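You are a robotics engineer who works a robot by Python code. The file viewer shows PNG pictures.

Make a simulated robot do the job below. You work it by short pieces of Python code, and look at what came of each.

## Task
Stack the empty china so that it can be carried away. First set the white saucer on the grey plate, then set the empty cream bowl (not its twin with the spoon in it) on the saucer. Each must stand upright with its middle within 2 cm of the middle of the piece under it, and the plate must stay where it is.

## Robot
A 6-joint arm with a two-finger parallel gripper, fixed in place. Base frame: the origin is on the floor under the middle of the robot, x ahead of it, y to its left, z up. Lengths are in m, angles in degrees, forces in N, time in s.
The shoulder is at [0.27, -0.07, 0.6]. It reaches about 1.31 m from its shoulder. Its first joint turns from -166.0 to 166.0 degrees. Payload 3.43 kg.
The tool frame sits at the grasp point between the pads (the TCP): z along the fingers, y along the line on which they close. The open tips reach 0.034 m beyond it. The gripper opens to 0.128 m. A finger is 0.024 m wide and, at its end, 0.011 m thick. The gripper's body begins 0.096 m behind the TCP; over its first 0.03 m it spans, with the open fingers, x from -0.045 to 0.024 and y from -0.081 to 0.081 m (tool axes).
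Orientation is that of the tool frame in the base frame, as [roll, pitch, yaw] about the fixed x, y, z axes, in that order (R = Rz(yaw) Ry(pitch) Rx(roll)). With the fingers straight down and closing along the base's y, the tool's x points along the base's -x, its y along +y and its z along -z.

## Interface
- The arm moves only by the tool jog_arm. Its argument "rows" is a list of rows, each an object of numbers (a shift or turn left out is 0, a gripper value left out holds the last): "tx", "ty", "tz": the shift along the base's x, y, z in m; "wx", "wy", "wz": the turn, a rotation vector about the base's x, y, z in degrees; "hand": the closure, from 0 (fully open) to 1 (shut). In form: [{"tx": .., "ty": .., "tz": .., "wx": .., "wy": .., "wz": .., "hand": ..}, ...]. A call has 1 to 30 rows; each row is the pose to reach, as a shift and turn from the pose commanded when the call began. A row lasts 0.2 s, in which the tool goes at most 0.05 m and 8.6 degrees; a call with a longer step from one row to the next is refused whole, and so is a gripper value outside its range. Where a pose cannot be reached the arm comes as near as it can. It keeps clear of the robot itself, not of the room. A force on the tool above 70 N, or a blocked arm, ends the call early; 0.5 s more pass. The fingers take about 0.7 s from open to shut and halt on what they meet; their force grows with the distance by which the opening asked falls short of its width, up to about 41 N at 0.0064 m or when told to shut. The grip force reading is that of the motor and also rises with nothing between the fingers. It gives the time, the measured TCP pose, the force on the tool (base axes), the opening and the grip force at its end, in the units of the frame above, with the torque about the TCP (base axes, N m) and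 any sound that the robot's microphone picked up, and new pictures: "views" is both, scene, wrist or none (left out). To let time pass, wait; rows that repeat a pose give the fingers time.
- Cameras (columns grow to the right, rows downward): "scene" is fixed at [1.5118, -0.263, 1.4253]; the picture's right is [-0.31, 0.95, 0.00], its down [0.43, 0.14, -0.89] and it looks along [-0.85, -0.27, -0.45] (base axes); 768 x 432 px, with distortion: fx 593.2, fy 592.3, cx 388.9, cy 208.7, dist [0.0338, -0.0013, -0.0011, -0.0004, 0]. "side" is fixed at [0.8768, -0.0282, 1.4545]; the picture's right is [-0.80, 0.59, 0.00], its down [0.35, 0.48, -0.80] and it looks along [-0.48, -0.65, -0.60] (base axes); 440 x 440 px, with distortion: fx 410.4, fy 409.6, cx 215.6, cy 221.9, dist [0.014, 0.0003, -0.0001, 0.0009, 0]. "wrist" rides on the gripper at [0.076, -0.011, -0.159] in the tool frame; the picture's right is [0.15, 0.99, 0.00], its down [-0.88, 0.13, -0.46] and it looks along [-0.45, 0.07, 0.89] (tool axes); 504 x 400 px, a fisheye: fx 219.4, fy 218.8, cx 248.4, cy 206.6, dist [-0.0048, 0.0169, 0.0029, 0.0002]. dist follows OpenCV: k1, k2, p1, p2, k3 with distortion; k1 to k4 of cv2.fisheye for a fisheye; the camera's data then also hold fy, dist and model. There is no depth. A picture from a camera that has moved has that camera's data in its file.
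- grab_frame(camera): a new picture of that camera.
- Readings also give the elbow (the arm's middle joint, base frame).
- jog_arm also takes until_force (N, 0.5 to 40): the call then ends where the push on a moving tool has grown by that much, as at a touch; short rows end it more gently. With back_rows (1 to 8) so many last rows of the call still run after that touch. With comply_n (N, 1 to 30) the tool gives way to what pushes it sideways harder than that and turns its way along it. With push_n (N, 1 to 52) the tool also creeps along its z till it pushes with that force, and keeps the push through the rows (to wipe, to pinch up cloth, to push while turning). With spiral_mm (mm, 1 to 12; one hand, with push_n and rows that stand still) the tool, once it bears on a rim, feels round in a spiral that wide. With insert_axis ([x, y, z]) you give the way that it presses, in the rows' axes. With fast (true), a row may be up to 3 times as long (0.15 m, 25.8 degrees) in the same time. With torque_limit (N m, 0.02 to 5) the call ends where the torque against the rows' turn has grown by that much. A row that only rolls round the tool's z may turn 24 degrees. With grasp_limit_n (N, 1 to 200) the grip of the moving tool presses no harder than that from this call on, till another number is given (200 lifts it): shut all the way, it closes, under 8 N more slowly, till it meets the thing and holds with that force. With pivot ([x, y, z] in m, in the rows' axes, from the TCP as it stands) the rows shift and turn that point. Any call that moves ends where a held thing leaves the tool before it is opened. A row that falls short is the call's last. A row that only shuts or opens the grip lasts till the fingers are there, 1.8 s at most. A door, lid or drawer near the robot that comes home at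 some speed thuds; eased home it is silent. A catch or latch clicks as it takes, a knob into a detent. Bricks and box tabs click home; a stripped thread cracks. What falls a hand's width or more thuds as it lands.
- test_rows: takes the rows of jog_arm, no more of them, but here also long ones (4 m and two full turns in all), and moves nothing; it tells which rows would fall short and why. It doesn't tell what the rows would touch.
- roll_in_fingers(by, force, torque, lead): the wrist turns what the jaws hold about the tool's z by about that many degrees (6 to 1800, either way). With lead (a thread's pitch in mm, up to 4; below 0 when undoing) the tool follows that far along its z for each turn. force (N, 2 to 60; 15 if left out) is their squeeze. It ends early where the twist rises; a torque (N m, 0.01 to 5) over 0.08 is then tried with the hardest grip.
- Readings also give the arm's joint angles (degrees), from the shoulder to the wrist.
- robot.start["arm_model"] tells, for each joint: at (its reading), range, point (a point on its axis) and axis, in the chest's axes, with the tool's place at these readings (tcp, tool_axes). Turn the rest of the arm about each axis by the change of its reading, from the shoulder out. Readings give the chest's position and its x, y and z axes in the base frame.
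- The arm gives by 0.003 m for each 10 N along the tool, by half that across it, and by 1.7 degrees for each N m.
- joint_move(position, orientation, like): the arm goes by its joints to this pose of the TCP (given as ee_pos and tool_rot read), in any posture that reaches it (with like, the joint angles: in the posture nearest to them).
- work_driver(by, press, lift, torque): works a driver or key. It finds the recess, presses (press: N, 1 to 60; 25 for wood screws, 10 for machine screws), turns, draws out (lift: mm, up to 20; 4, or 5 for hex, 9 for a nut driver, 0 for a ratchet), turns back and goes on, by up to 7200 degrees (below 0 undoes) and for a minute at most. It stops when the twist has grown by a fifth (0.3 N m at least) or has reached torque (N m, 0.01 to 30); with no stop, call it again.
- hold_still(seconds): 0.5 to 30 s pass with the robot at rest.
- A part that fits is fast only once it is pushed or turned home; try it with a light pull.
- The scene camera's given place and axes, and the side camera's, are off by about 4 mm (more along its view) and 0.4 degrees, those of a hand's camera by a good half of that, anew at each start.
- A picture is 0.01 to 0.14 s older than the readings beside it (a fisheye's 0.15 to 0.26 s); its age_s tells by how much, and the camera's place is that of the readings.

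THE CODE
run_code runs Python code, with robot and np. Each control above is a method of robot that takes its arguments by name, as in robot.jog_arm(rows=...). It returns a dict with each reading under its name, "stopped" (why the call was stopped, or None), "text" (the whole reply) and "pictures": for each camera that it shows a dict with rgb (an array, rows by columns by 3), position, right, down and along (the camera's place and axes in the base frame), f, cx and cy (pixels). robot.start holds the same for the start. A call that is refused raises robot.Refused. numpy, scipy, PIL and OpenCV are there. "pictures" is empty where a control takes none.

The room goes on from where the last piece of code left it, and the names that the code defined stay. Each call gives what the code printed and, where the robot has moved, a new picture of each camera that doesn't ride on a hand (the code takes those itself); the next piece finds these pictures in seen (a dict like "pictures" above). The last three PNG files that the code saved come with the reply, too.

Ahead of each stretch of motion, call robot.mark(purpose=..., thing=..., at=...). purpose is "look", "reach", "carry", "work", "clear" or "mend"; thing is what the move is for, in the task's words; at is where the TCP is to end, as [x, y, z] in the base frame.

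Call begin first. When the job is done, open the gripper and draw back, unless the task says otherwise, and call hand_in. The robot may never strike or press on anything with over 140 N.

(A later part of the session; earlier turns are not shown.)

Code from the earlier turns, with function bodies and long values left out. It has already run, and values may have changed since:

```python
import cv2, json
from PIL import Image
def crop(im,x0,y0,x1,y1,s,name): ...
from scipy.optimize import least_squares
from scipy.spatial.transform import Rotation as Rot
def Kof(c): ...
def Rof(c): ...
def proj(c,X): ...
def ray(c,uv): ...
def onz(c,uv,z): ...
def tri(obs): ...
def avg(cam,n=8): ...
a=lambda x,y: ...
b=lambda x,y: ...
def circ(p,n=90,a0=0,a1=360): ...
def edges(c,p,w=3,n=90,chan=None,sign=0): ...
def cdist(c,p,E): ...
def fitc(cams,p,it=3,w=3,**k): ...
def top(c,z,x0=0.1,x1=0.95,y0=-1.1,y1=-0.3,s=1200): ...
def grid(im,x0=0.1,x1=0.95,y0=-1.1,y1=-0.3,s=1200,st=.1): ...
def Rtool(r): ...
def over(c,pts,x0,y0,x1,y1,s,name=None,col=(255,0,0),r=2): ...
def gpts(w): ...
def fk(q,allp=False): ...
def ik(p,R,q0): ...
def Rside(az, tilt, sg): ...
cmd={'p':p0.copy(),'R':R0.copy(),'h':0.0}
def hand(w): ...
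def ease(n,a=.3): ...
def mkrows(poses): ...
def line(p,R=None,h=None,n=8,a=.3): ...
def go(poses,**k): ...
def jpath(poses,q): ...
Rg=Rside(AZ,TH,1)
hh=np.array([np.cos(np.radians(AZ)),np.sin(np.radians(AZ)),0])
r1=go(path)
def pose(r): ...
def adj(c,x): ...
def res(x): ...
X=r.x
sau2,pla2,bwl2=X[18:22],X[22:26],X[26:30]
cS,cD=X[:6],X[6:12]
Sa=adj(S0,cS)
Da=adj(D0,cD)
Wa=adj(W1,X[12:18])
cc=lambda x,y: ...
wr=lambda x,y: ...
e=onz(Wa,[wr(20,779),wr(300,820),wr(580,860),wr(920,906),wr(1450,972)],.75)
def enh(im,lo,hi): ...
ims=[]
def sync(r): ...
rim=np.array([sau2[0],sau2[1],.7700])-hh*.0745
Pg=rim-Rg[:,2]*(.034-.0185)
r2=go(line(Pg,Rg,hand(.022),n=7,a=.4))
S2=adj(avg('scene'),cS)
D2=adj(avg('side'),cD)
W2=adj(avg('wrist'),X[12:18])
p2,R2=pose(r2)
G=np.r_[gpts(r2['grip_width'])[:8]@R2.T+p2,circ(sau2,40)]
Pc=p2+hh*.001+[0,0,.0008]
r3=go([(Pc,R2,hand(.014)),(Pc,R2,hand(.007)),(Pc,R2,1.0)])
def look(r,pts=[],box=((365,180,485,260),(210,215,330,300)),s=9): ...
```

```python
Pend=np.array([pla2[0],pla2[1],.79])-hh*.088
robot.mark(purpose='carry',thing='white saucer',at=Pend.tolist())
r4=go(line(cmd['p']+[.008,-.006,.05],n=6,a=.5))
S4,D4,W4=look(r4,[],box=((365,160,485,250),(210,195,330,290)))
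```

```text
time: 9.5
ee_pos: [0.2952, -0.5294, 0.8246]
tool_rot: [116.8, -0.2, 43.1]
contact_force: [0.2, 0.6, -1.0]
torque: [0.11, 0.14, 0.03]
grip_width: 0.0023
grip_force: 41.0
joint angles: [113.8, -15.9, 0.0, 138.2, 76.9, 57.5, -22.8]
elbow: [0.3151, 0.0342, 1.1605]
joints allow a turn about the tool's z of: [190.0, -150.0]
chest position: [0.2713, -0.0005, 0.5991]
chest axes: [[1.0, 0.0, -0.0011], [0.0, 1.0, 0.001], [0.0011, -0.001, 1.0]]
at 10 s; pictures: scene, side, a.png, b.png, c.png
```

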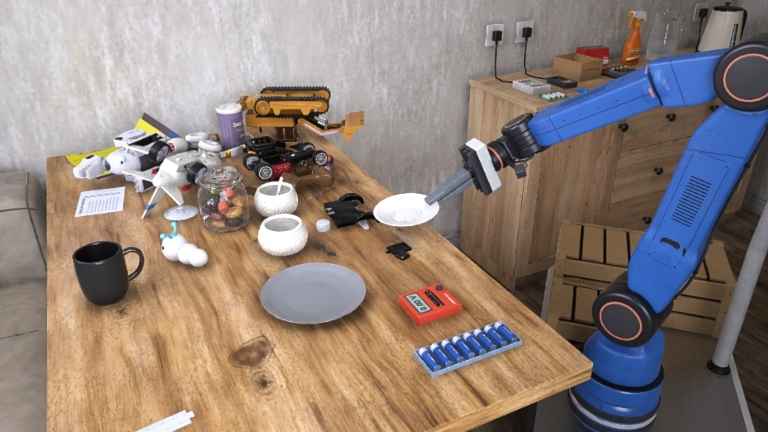

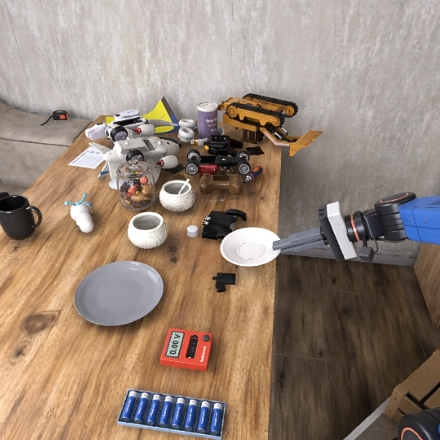

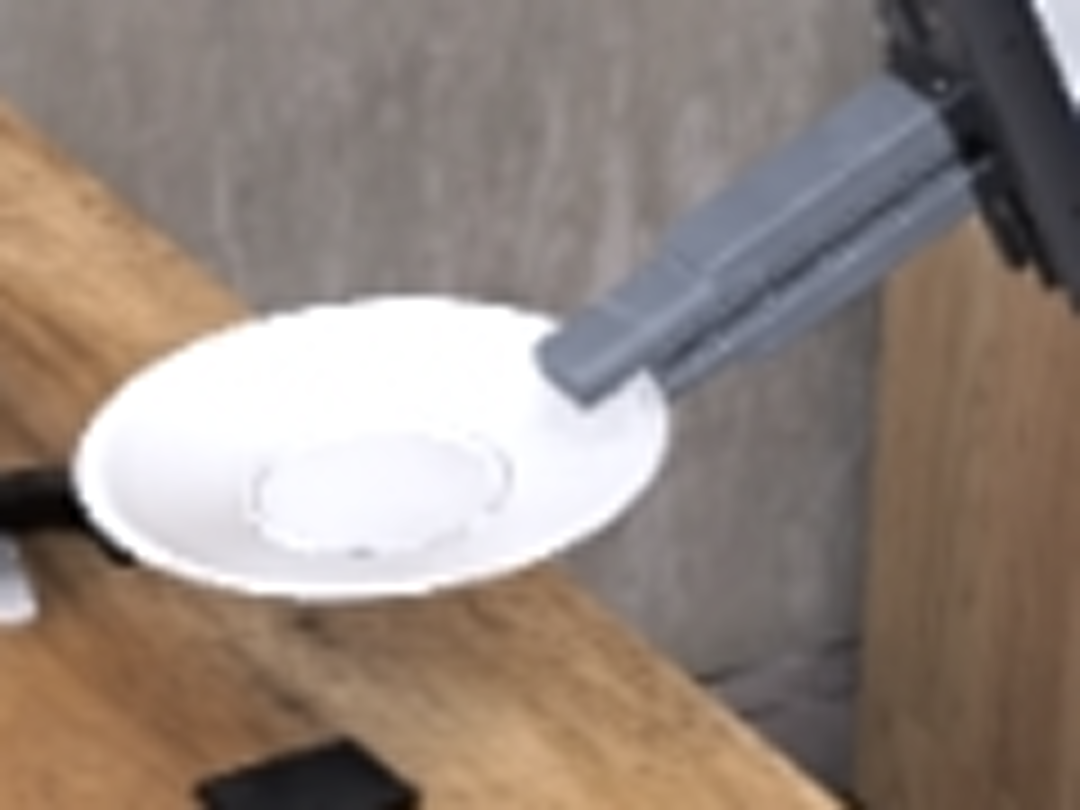

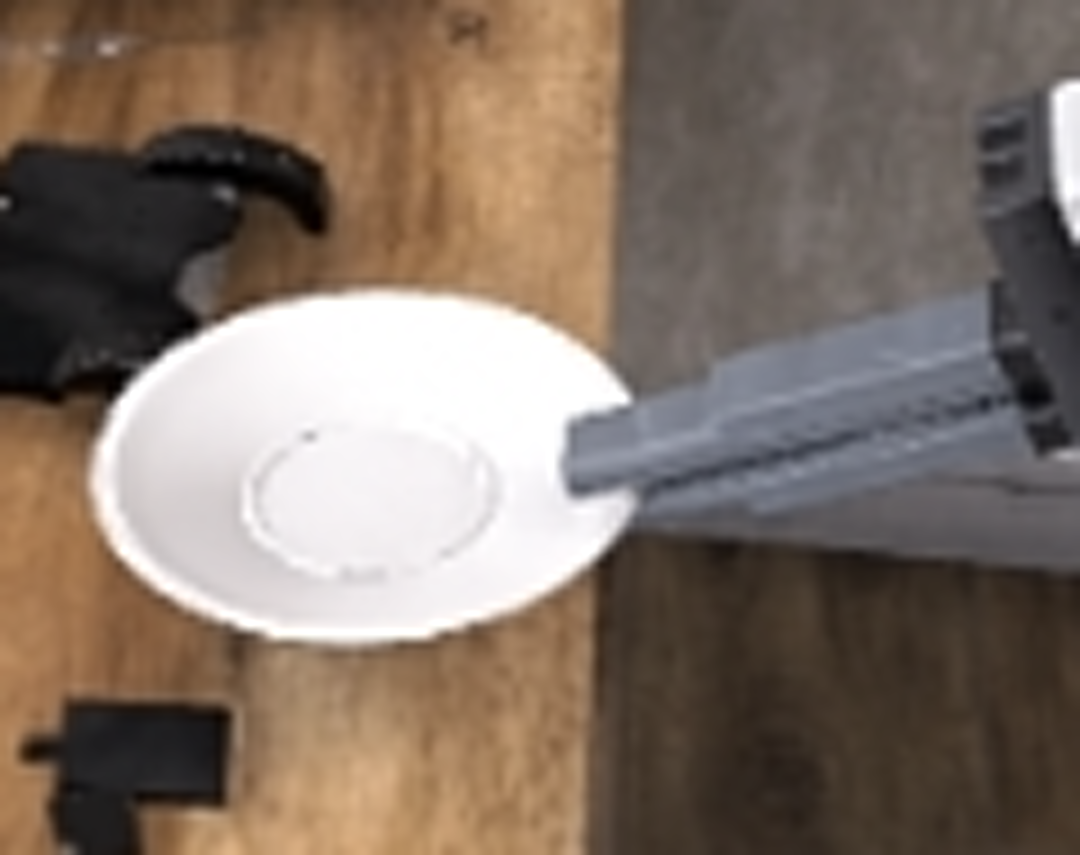

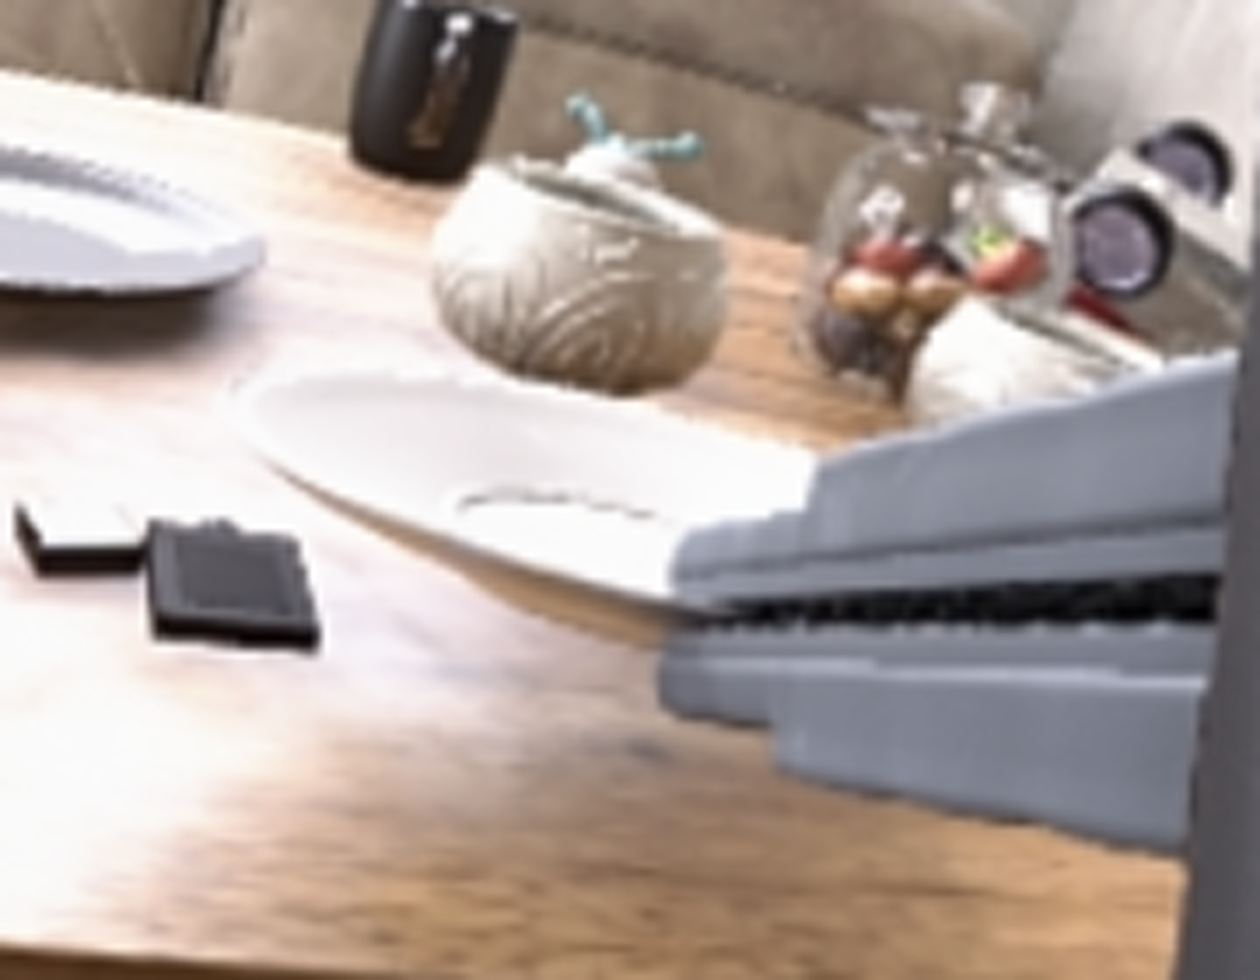

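```python
def circ(p,n=90,a0=0,a1=360):
    t=np.radians(np.linspace(a0,a1,n,endpoint=False));L=np.c_[p[3]*np.cos(t),p[3]*np.sin(t),np.zeros(n)]
    if len(p)>4: L=L@Rot.from_rotvec([p[4],p[5],0]).as_matrix().T
    return L+np.array(p[:3])
def fit2(cams,p,skip=None,it=4,w=2.5,**k):
    p=np.array(p,float);ang=np.arange(90)*4.
    for j in range(it):
        Es=[]
        for c in cams:
            E,s=edges(c,p,w,**k);m=s>.5
            if skip: m&=np.abs((ang-skip[0]+180)%360-180)>skip[1]
            Es.append(E[m])
        f=lambda q:np.concatenate([cdist(c,p+q*.001,E) for c,E in zip(cams,Es)])
        r=least_squares(f,np.zeros(len(p)),loss='soft_l1',f_scale=.4);p=p+r.x*.001
    return p,np.sqrt(np.mean(r.fun**2))
p4,R4=pose(r4);tv=Rg[:,0]*np.radians(7)
s4,e=fit2([S4,D4],[.355,-.593,.809,.075,tv[0],tv[1]],skip=(140,30));print(s4,e,'tilt',np.degrees(s4[4:]@Rg[:2,0]),np.degrees(s4[4:]@hh[:2]))
Rs=Rot.from_rotvec([s4[4],s4[5],0]).as_matrix()
cT=R4.T@(s4[:3]-p4);RsT=R4.T@Rs;print(cT,RsT[:,2])
def ring(s,r,dz,n=40):
    Rs=Rot.from_rotvec([s[4],s[5],0]).as_matrix();return circ(np.r_[s[:3]+Rs[:,2]*dz,r,s[4:]],n)
Image.fromarray(np.rot90(over(W4,np.r_[circ(s4),ring(s4,.036,-.0196)],215,95,305,235,10,r=2))).save('c.png')
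# room at the placing
for az,th in[(-42,27),(-42,29),(-42,31)]:
    R=Rside(az,th,1);Rs=R@RsT;h=np.array([np.cos(np.radians(az)),np.sin(np.radians(az)),0])
    footfar=R@cT+Rs[:,2]*-.0196+.036*(h-Rs[:,2]*(h@Rs[:,2]))
    p=np.r_[pla2[:2],.756]+.036*h-footfar
    print(az,th,p,'tilt',np.degrees(np.arccos(Rs[2,2])))
    for w in(.0023,.010,.016):
        for n,t in[('tip',[0,-w/2-.011,.034]),('step',[0,-w/2-.017,-.009]),('pad',[0,-w/2,.034])]:
            q=p+R@t;print('  ',w,n,'r %.4f z %.4f'%((pla2[:3]-q)@h,q[2]),end='')
        print()
    print('  body',p+R@[-.024,-.068,-.105],p+R@[.024,-.068,-.105])
Image.fromarray(grid(top(Da,.77,.35,.8,-.85,-.4,2000),.35,.8,-.85,-.4,2000,.05)).save('a.png')
```

```text
[ 0.3539 -0.594   0.8087  0.0749  0.0792  0.0749] 0.1505494104090659 tilt 6.24691250772317 -0.04262650082694291
[-0.0013  0.0252  0.0851] [ 0.004   0.9363 -0.3511]
-42 27 [ 0.602  -0.6275  0.7957] tilt 6.45112866776279
   0.0023 tip r 0.0598 z 0.7694   0.0023 step r 0.1008 z 0.7836   0.0023 pad r 0.0548 z 0.7792
   0.01 tip r 0.0615 z 0.7660   0.01 step r 0.1026 z 0.7802   0.01 pad r 0.0566 z 0.7758
   0.016 tip r 0.0629 z 0.7633   0.016 step r 0.1039 z 0.7775   0.016 pad r 0.0579 z 0.7731
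  body [ 0.4935 -0.562   0.7828] [ 0.5256 -0.5264  0.7828]
-42 29 [ 0.6032 -0.6285  0.7998] tilt 8.450148596328392
   0.0023 tip r 0.0591 z 0.7727   0.0023 step r 0.0996 z 0.7883   0.0023 pad r 0.0538 z 0.7824
   0.01 tip r 0.0610 z 0.7694   0.01 step r 0.1015 z 0.7850   0.01 pad r 0.0556 z 0.7790
   0.016 tip r 0.0624 z 0.7667   0.016 step r 0.1029 z 0.7823   0.016 pad r 0.0571 z 0.7764
  body [ 0.4944 -0.5629  0.7913] [ 0.5265 -0.5272  0.7913]
-42 31 [ 0.6045 -0.6298  0.8039] tilt 10.449541520227315
   0.0023 tip r 0.0583 z 0.7760   0.0023 step r 0.0982 z 0.7930   0.0023 pad r 0.0526 z 0.7854
   0.01 tip r 0.0602 z 0.7727   0.01 step r 0.1002 z 0.7897   0.01 pad r 0.0546 z 0.7821
   0.016 tip r 0.0618 z 0.7701   0.016 step r 0.1017 z 0.7871   0.016 pad r 0.0561 z 0.7796
  body [ 0.4956 -0.5639  0.7997] [ 0.5277 -0.5283  0.7997]
at 10 s; pictures: c.png, a.png
```

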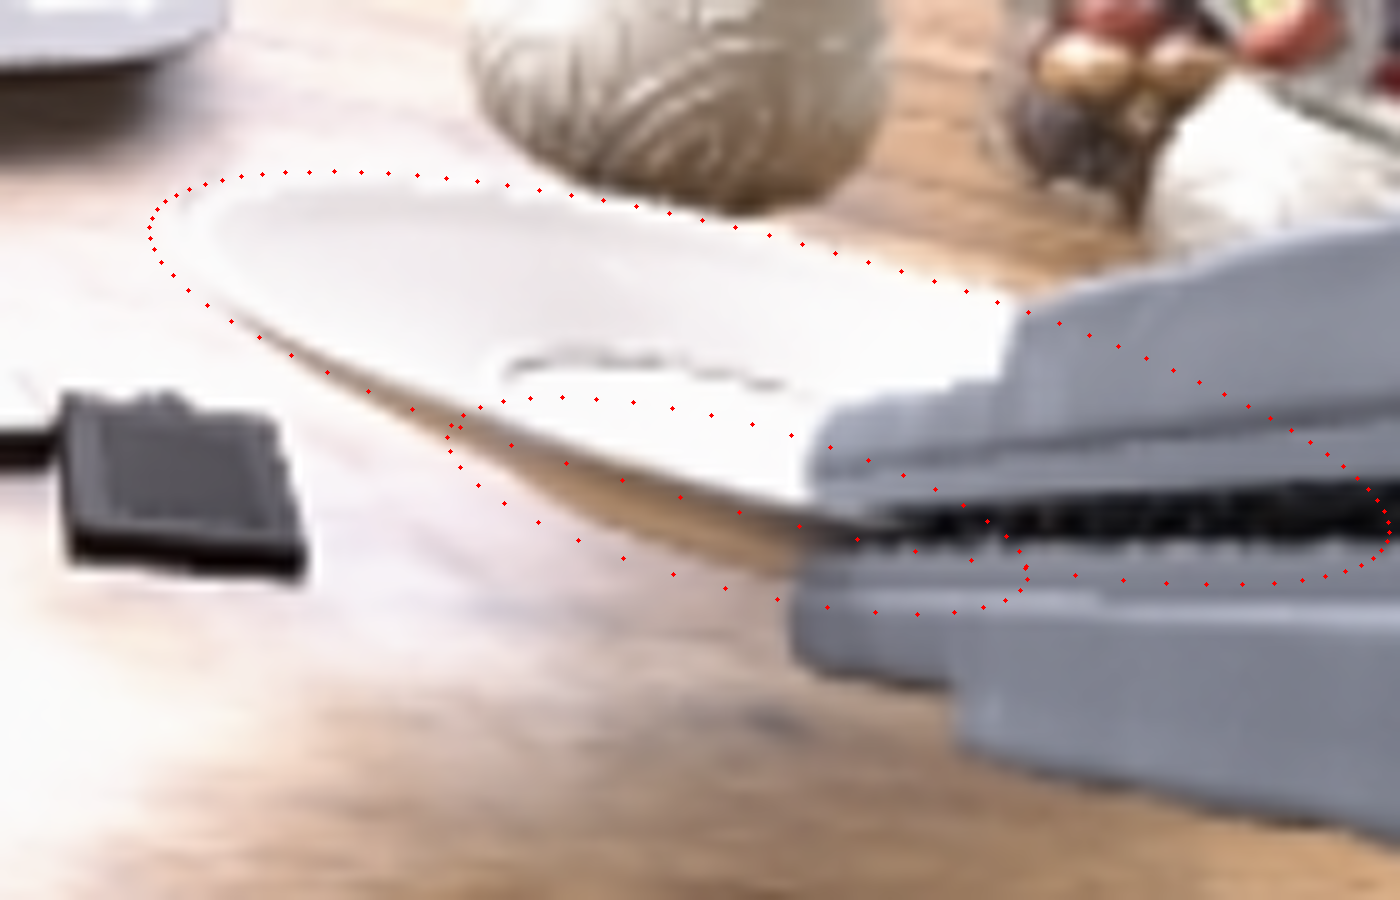

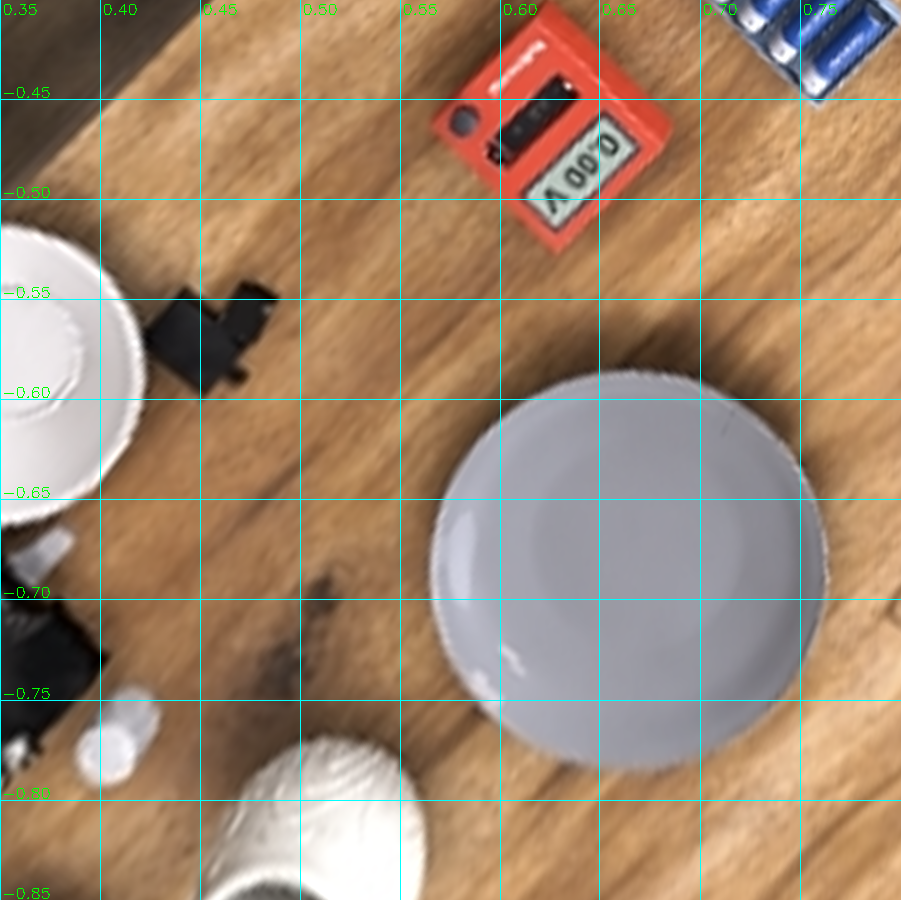

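```python
def bez(ctrl,R=None,h=None,n=10,a=.35,rs=(0,1),hs=(0,1)):
    C=np.array([cmd['p']]+[np.array(c,float) for c in ctrl]);t=np.linspace(0,1,400)[:,None,None];Q=np.repeat(C[None],400,0)
    while Q.shape[1]>1:Q=Q[:,:-1]*(1-t)+Q[:,1:]*t
    Q=Q[:,0];L=np.r_[0,np.cumsum(np.linalg.norm(np.diff(Q,axis=0),axis=1))];L/=L[-1]
    R=cmd['R'] if R is None else R;rv=Rot.from_matrix(R@cmd['R'].T).as_rotvec();out=[]
    for s in ease(n,a):
        p=np.array([np.interp(s,L,Q[:,k]) for k in range(3)]);u=np.clip((s-rs[0])/(rs[1]-rs[0]),0,1);v=np.clip((s-hs[0])/(hs[1]-hs[0]),0,1)
        out.append((p,Rot.from_rotvec(rv*u).as_matrix()@cmd['R'],None if h is None else cmd['h']+(h-cmd['h'])*v))
    return out
sync(r4)
az=-43;Rp=Rside(az,25.5,1);hp=np.array([np.cos(np.radians(az)),np.sin(np.radians(az)),0]);Rs=Rp@RsT
PL=np.array([.6637,-.6851,.756])
footfar=Rp@cT+Rs[:,2]*-.0196+.032*(hp-Rs[:,2]*(hp@Rs[:,2]))
Pp=PL+.032*hp-footfar;print(Pp)
path=bez([p4+[.06,-.02,.03],Pp+[-.04,.013,.08],Pp+[0,0,.012]],Rp,n=14)
t=robot.test_rows(rows=mkrows(path))['text'];print(t)
if 'every row' in t:
    robot.mark(purpose='carry',thing='white saucer',at=Pp.tolist())
    r5=go(path);p5,R5=pose(r5)
    def spose(p,R):
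        n=(R@RsT)[:,2];return np.r_[p+R@cT,.075,-n[1],n[0]]
    BX=((245,210,405,340),(60,235,220,340))
    S5,D5,W5=look(r5,np.r_[circ(spose(p5,R5),40),circ(pla2,40)],box=BX,s=7)
    s5,e=fit2([S5,D5],spose(p5,R5),skip=(145,32));print(s5,e,spose(p5,R5))
```

```text
[ 0.602  -0.6256  0.7922]
every row is in reach
time: 13.5
ee_pos: [0.6021, -0.6244, 0.8067]
tool_rot: [115.5, 0.1, 46.7]
contact_force: [0.0, -0.4, -1.7]
torque: [0.12, 0.14, -0.01]
grip_width: 0.0023
grip_force: 41.2
joint angles: [67.4, -3.1, 0.0, 130.0, 112.2, 23.4, -35.0]
elbow: [0.2744, -0.081, 1.1723]
joints allow a turn about the tool's z of: [200.0, -140.0]
chest position: [0.2715, -0.0009, 0.599]
chest axes: [[1.0, 0.0, -0.0013], [0.0, 1.0, 0.0016], [0.0013, -0.0016, 1.0]]
[ 0.6656 -0.685   0.7933  0.0747  0.0577  0.0715] 0.14818130254109851 [ 0.665  -0.6855  0.7928  0.075   0.0549  0.0667]
at 14 s; pictures: scene, side, a.png, b.png, c.png
```

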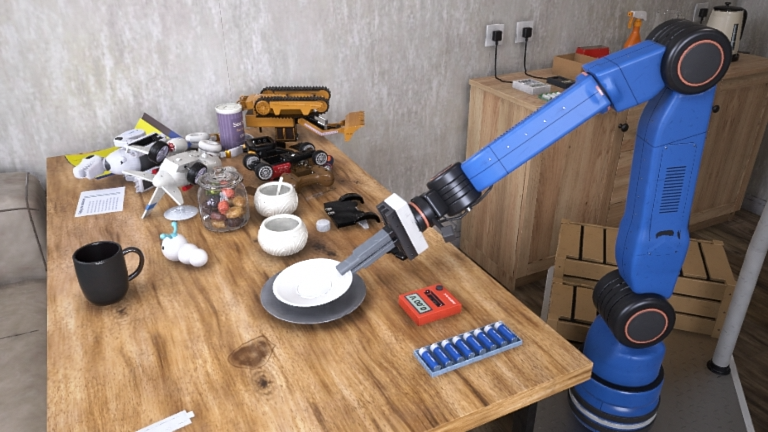

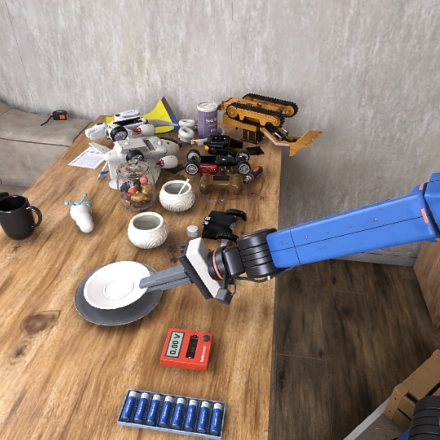

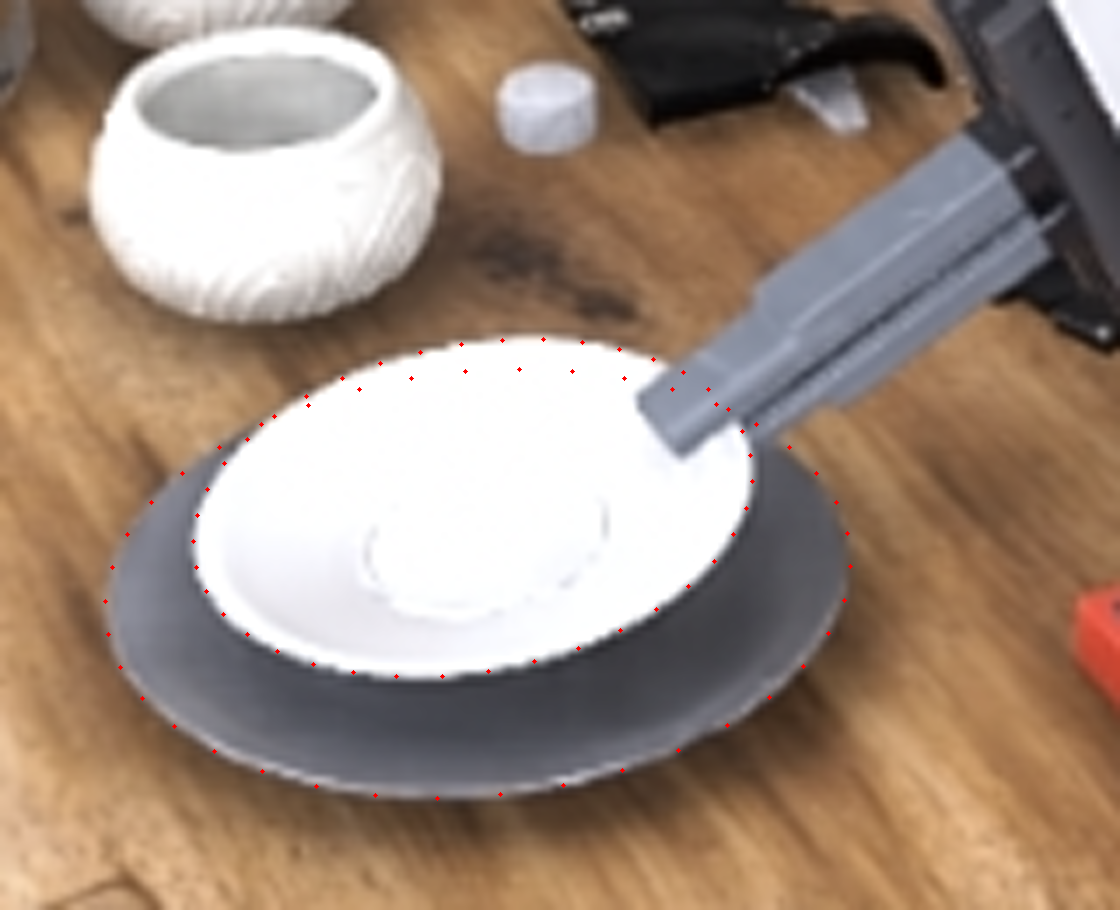

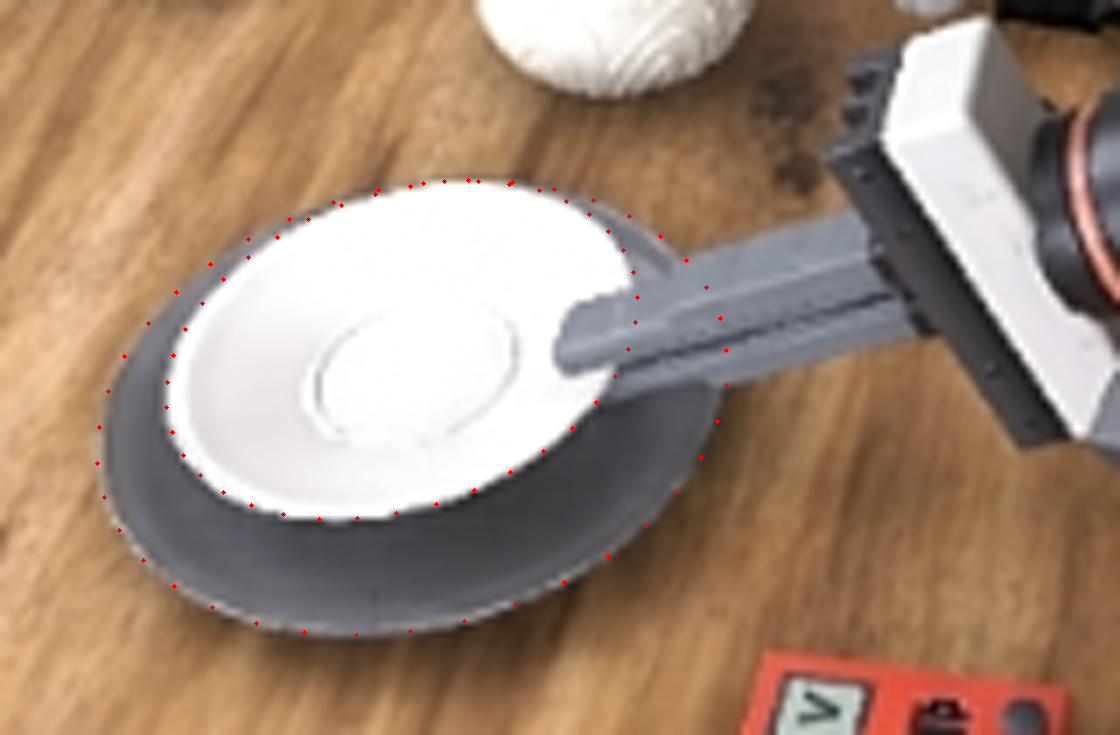

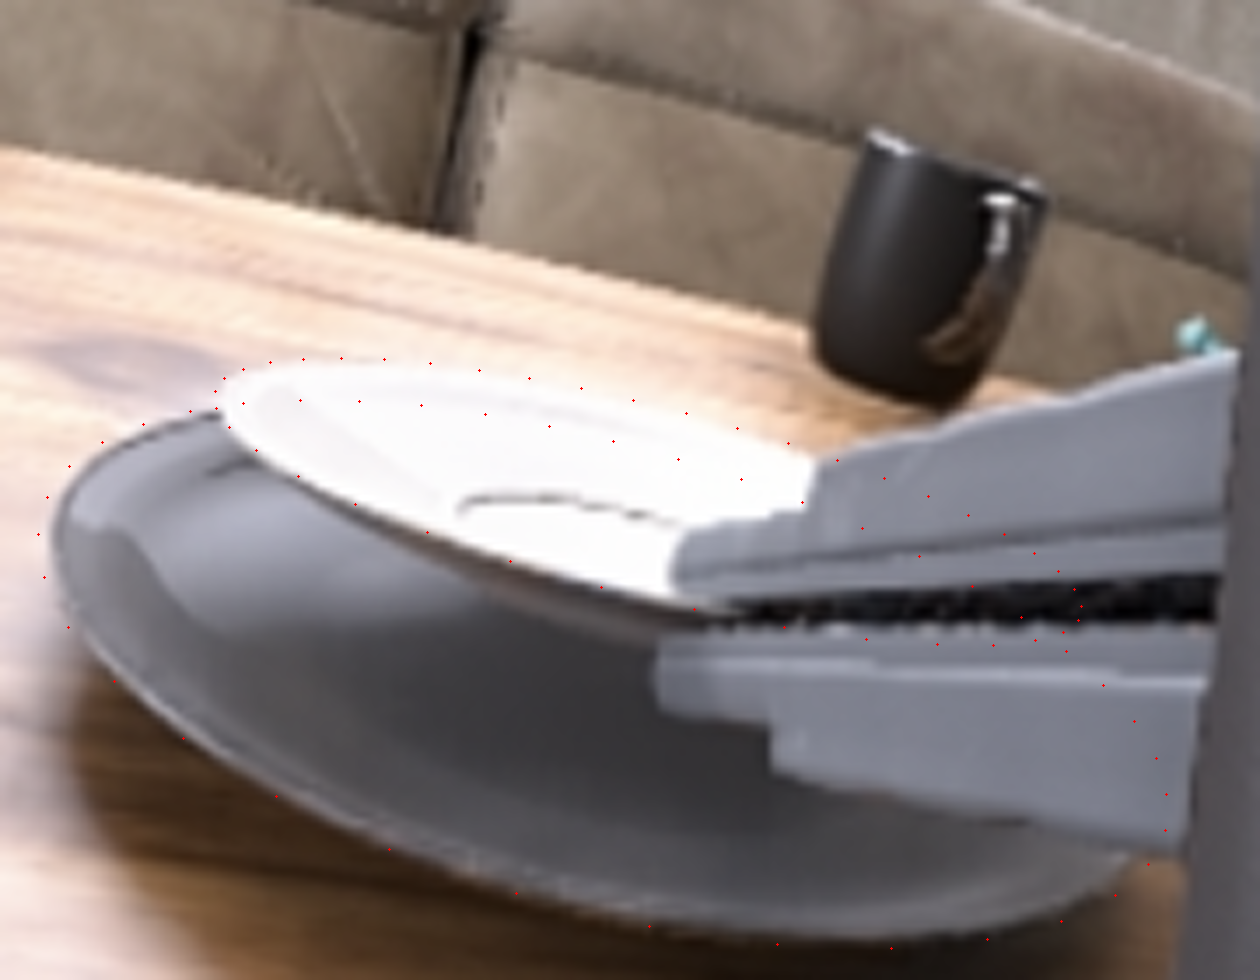

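```python
sync(r5)
robot.mark(purpose='carry',thing='white saucer',at=Pp.tolist())
dz=[.003,.0065,.0095,.012,.014,.0158,.0173,.0188,.020]
r6=go([(p5+[-.0003,-.0008,-d],R5,None) for d in dz],until_force=2.0);p6,R6=pose(r6)
S6,D6,W6=look(r6,np.r_[circ(spose(p6,R6),40),circ(pla2,40)],box=BX,s=7)
s6,e=fit2([S6,D6],spose(p6,R6),skip=(145,32));print(s6,e,spose(p6,R6))
```

```text
time: 16.1
ee_pos: [0.5999, -0.6267, 0.7889]
tool_rot: [115.3, 0.1, 46.8]
contact_force: [0.3, 0.0, -0.3]
torque: [0.0, -0.02, 0.04]
grip_width: 0.0023
grip_force: 41.0
joint angles: [67.7, -1.8, 0.0, 131.3, 117.5, 25.0, -41.0]
elbow: [0.2803, -0.0961, 1.1753]
joints allow a turn about the tool's z of: [210.0, -130.0]
chest position: [0.2715, -0.0009, 0.5991]
chest axes: [[1.0, 0.0, -0.0012], [0.0, 1.0, 0.0016], [0.0012, -0.0016, 1.0]]
stopped in row 9: the force on the tool changed by as much as was asked; the commanded pose now lies on the row's line, as far along as the tool got
[ 0.6641 -0.6867  0.778   0.0747  0.028   0.0366] 0.17330052441684907 [ 0.6629 -0.6877  0.7753  0.075   0.0525  0.0643]
at 16 s; pictures: scene, side, a.png, b.png, c.png
```

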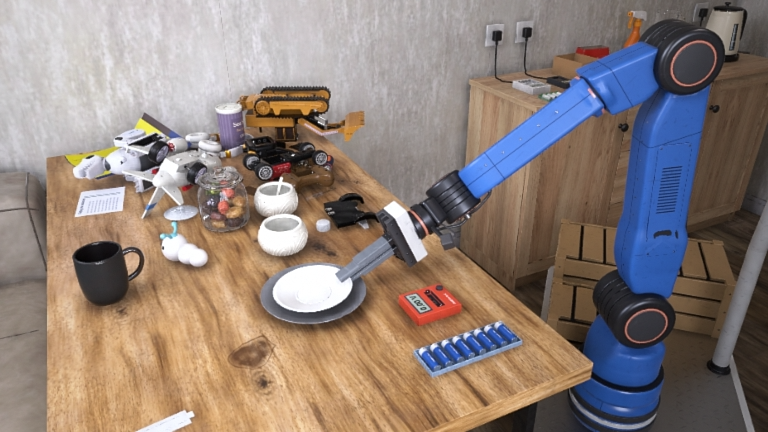

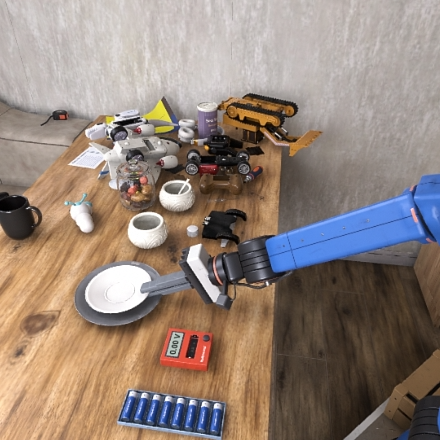

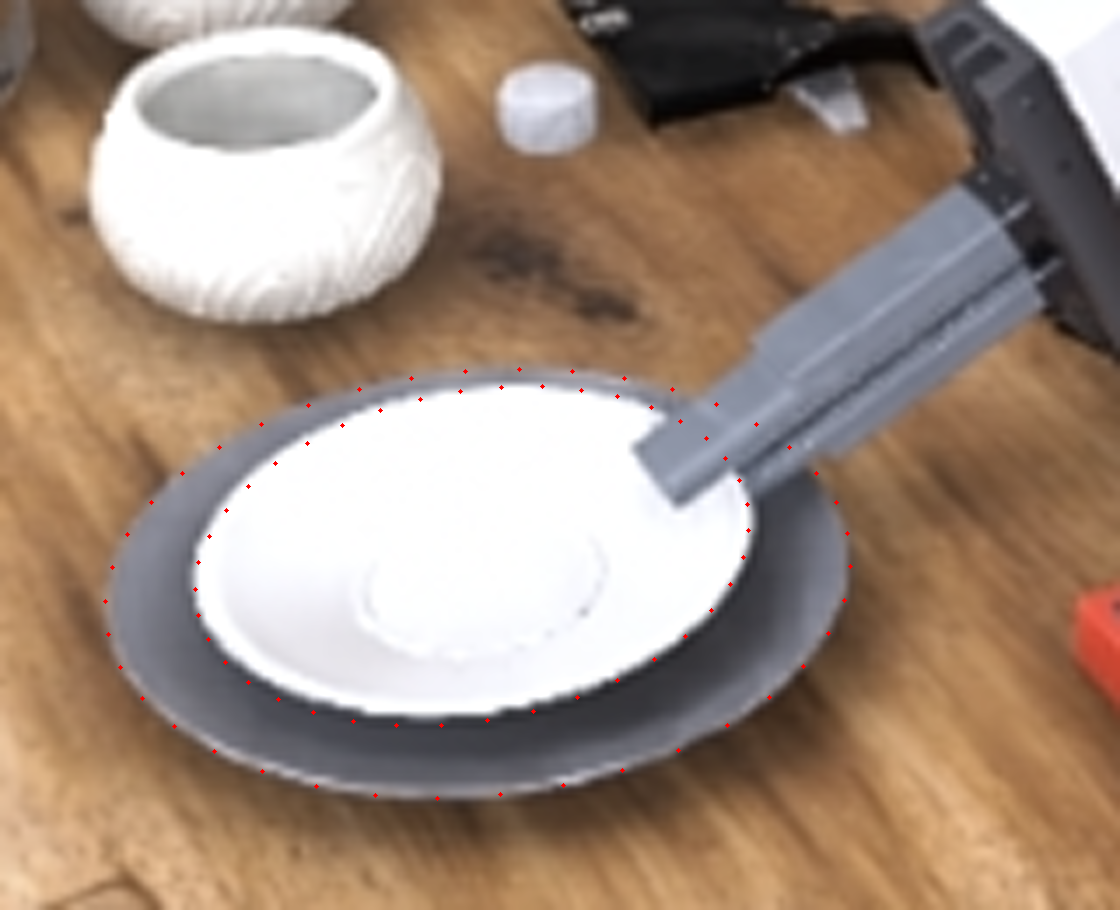

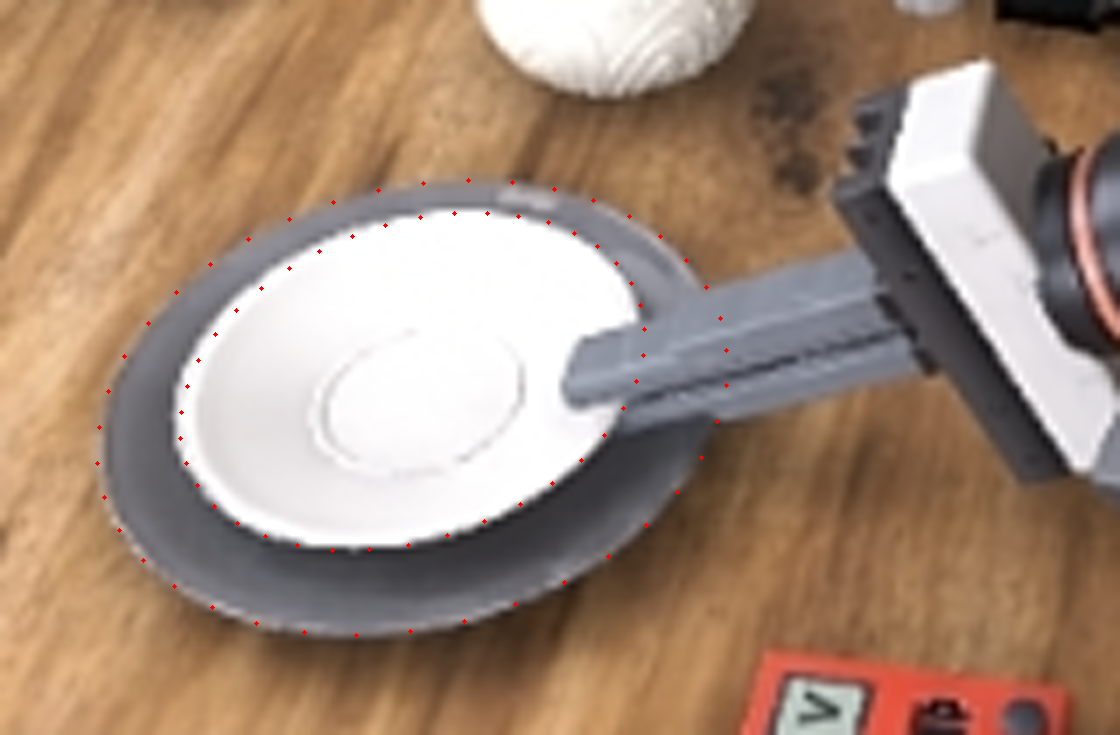

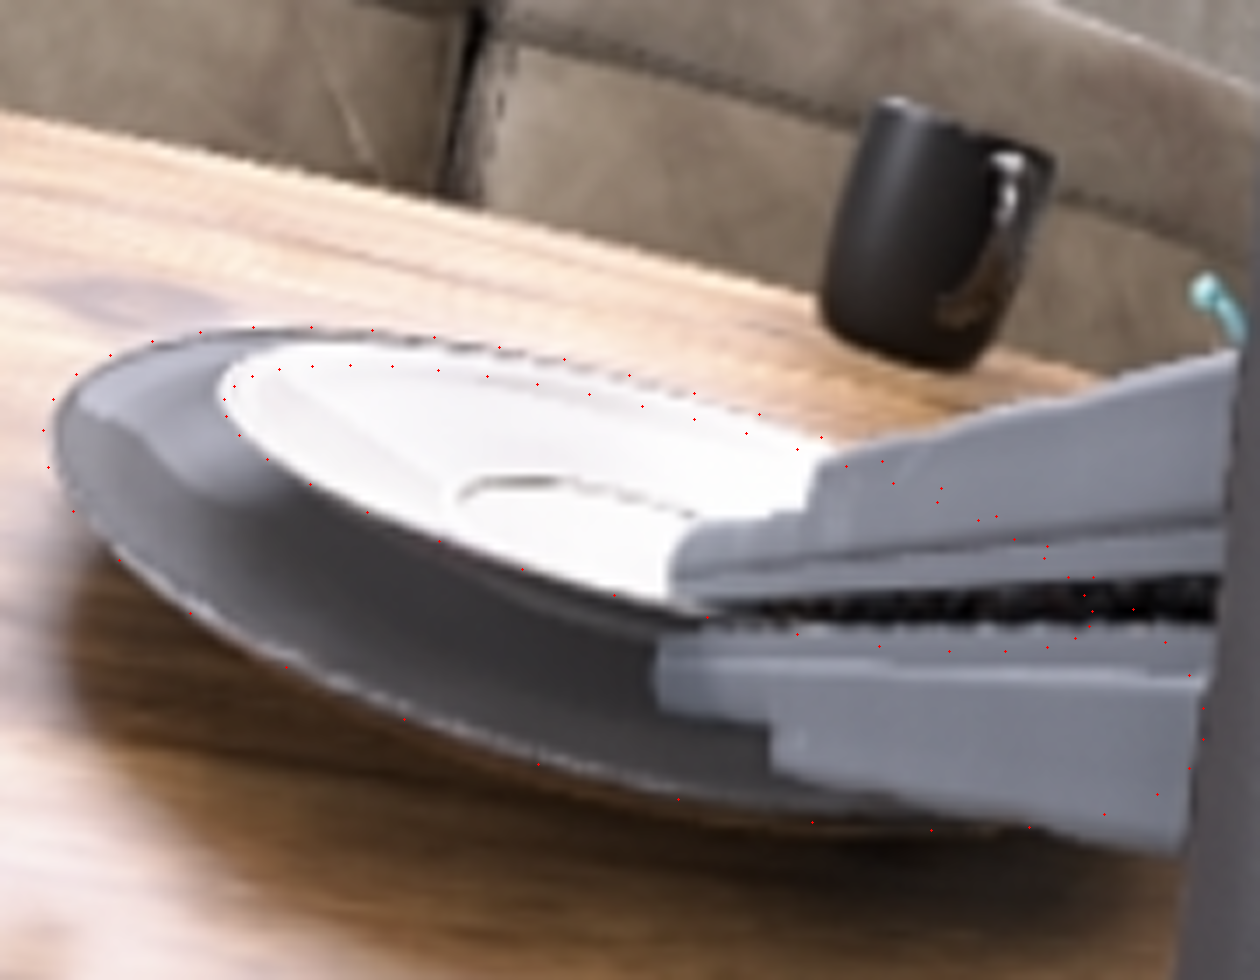

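```python
sync(r6)
back=[(0,0,.006),(0,0,.0128),(0,0,.0128),(.001,.0004,.0128),(.004,.0013,.0128),(.010,.0032,.0128),(.018,.0064,.0128),(.028,.012,.0128),(.037,.022,.0128),(.042,.034,.0128),(.044,.042,.0128)]
path=[(p6-hp*b_+[0,0,u],R6,hand(w)) for b_,u,w in back]
robot.mark(purpose='clear',thing='white saucer',at=path[-1][0].tolist())
r7=go(path);p7,R7=pose(r7)
S7,D7,W7=look(r7,np.r_[circ([.6635,-.686,.776,.075],40),circ(pla2,40)],box=BX,s=7)
s7,e=fit2([S7,D7],[.6635,-.686,.776,.075,0,0]);print(s7,e)
```

```text
time: 18.9
ee_pos: [0.5681, -0.5971, 0.829]
tool_rot: [115.4, 0.2, 46.7]
contact_force: [0.8, -0.3, 0.0]
torque: [0.01, -0.01, -0.02]
grip_width: 0.0123
grip_force: 0.1
joint angles: [70.3, -8.2, 0.0, 132.0, 102.6, 24.9, -26.3]
elbow: [0.2556, -0.036, 1.1716]
joints allow a turn about the tool's z of: [200.0, -140.0]
chest position: [0.2714, -0.0007, 0.5991]
chest axes: [[1.0, 0.0, -0.0012], [0.0, 1.0, 0.0014], [0.0012, -0.0014, 1.0]]
[ 0.665  -0.6864  0.7768  0.0746 -0.0095  0.0055] 0.15890918947809776
at 19 s; pictures: scene, side, a.png, b.png, c.png
```

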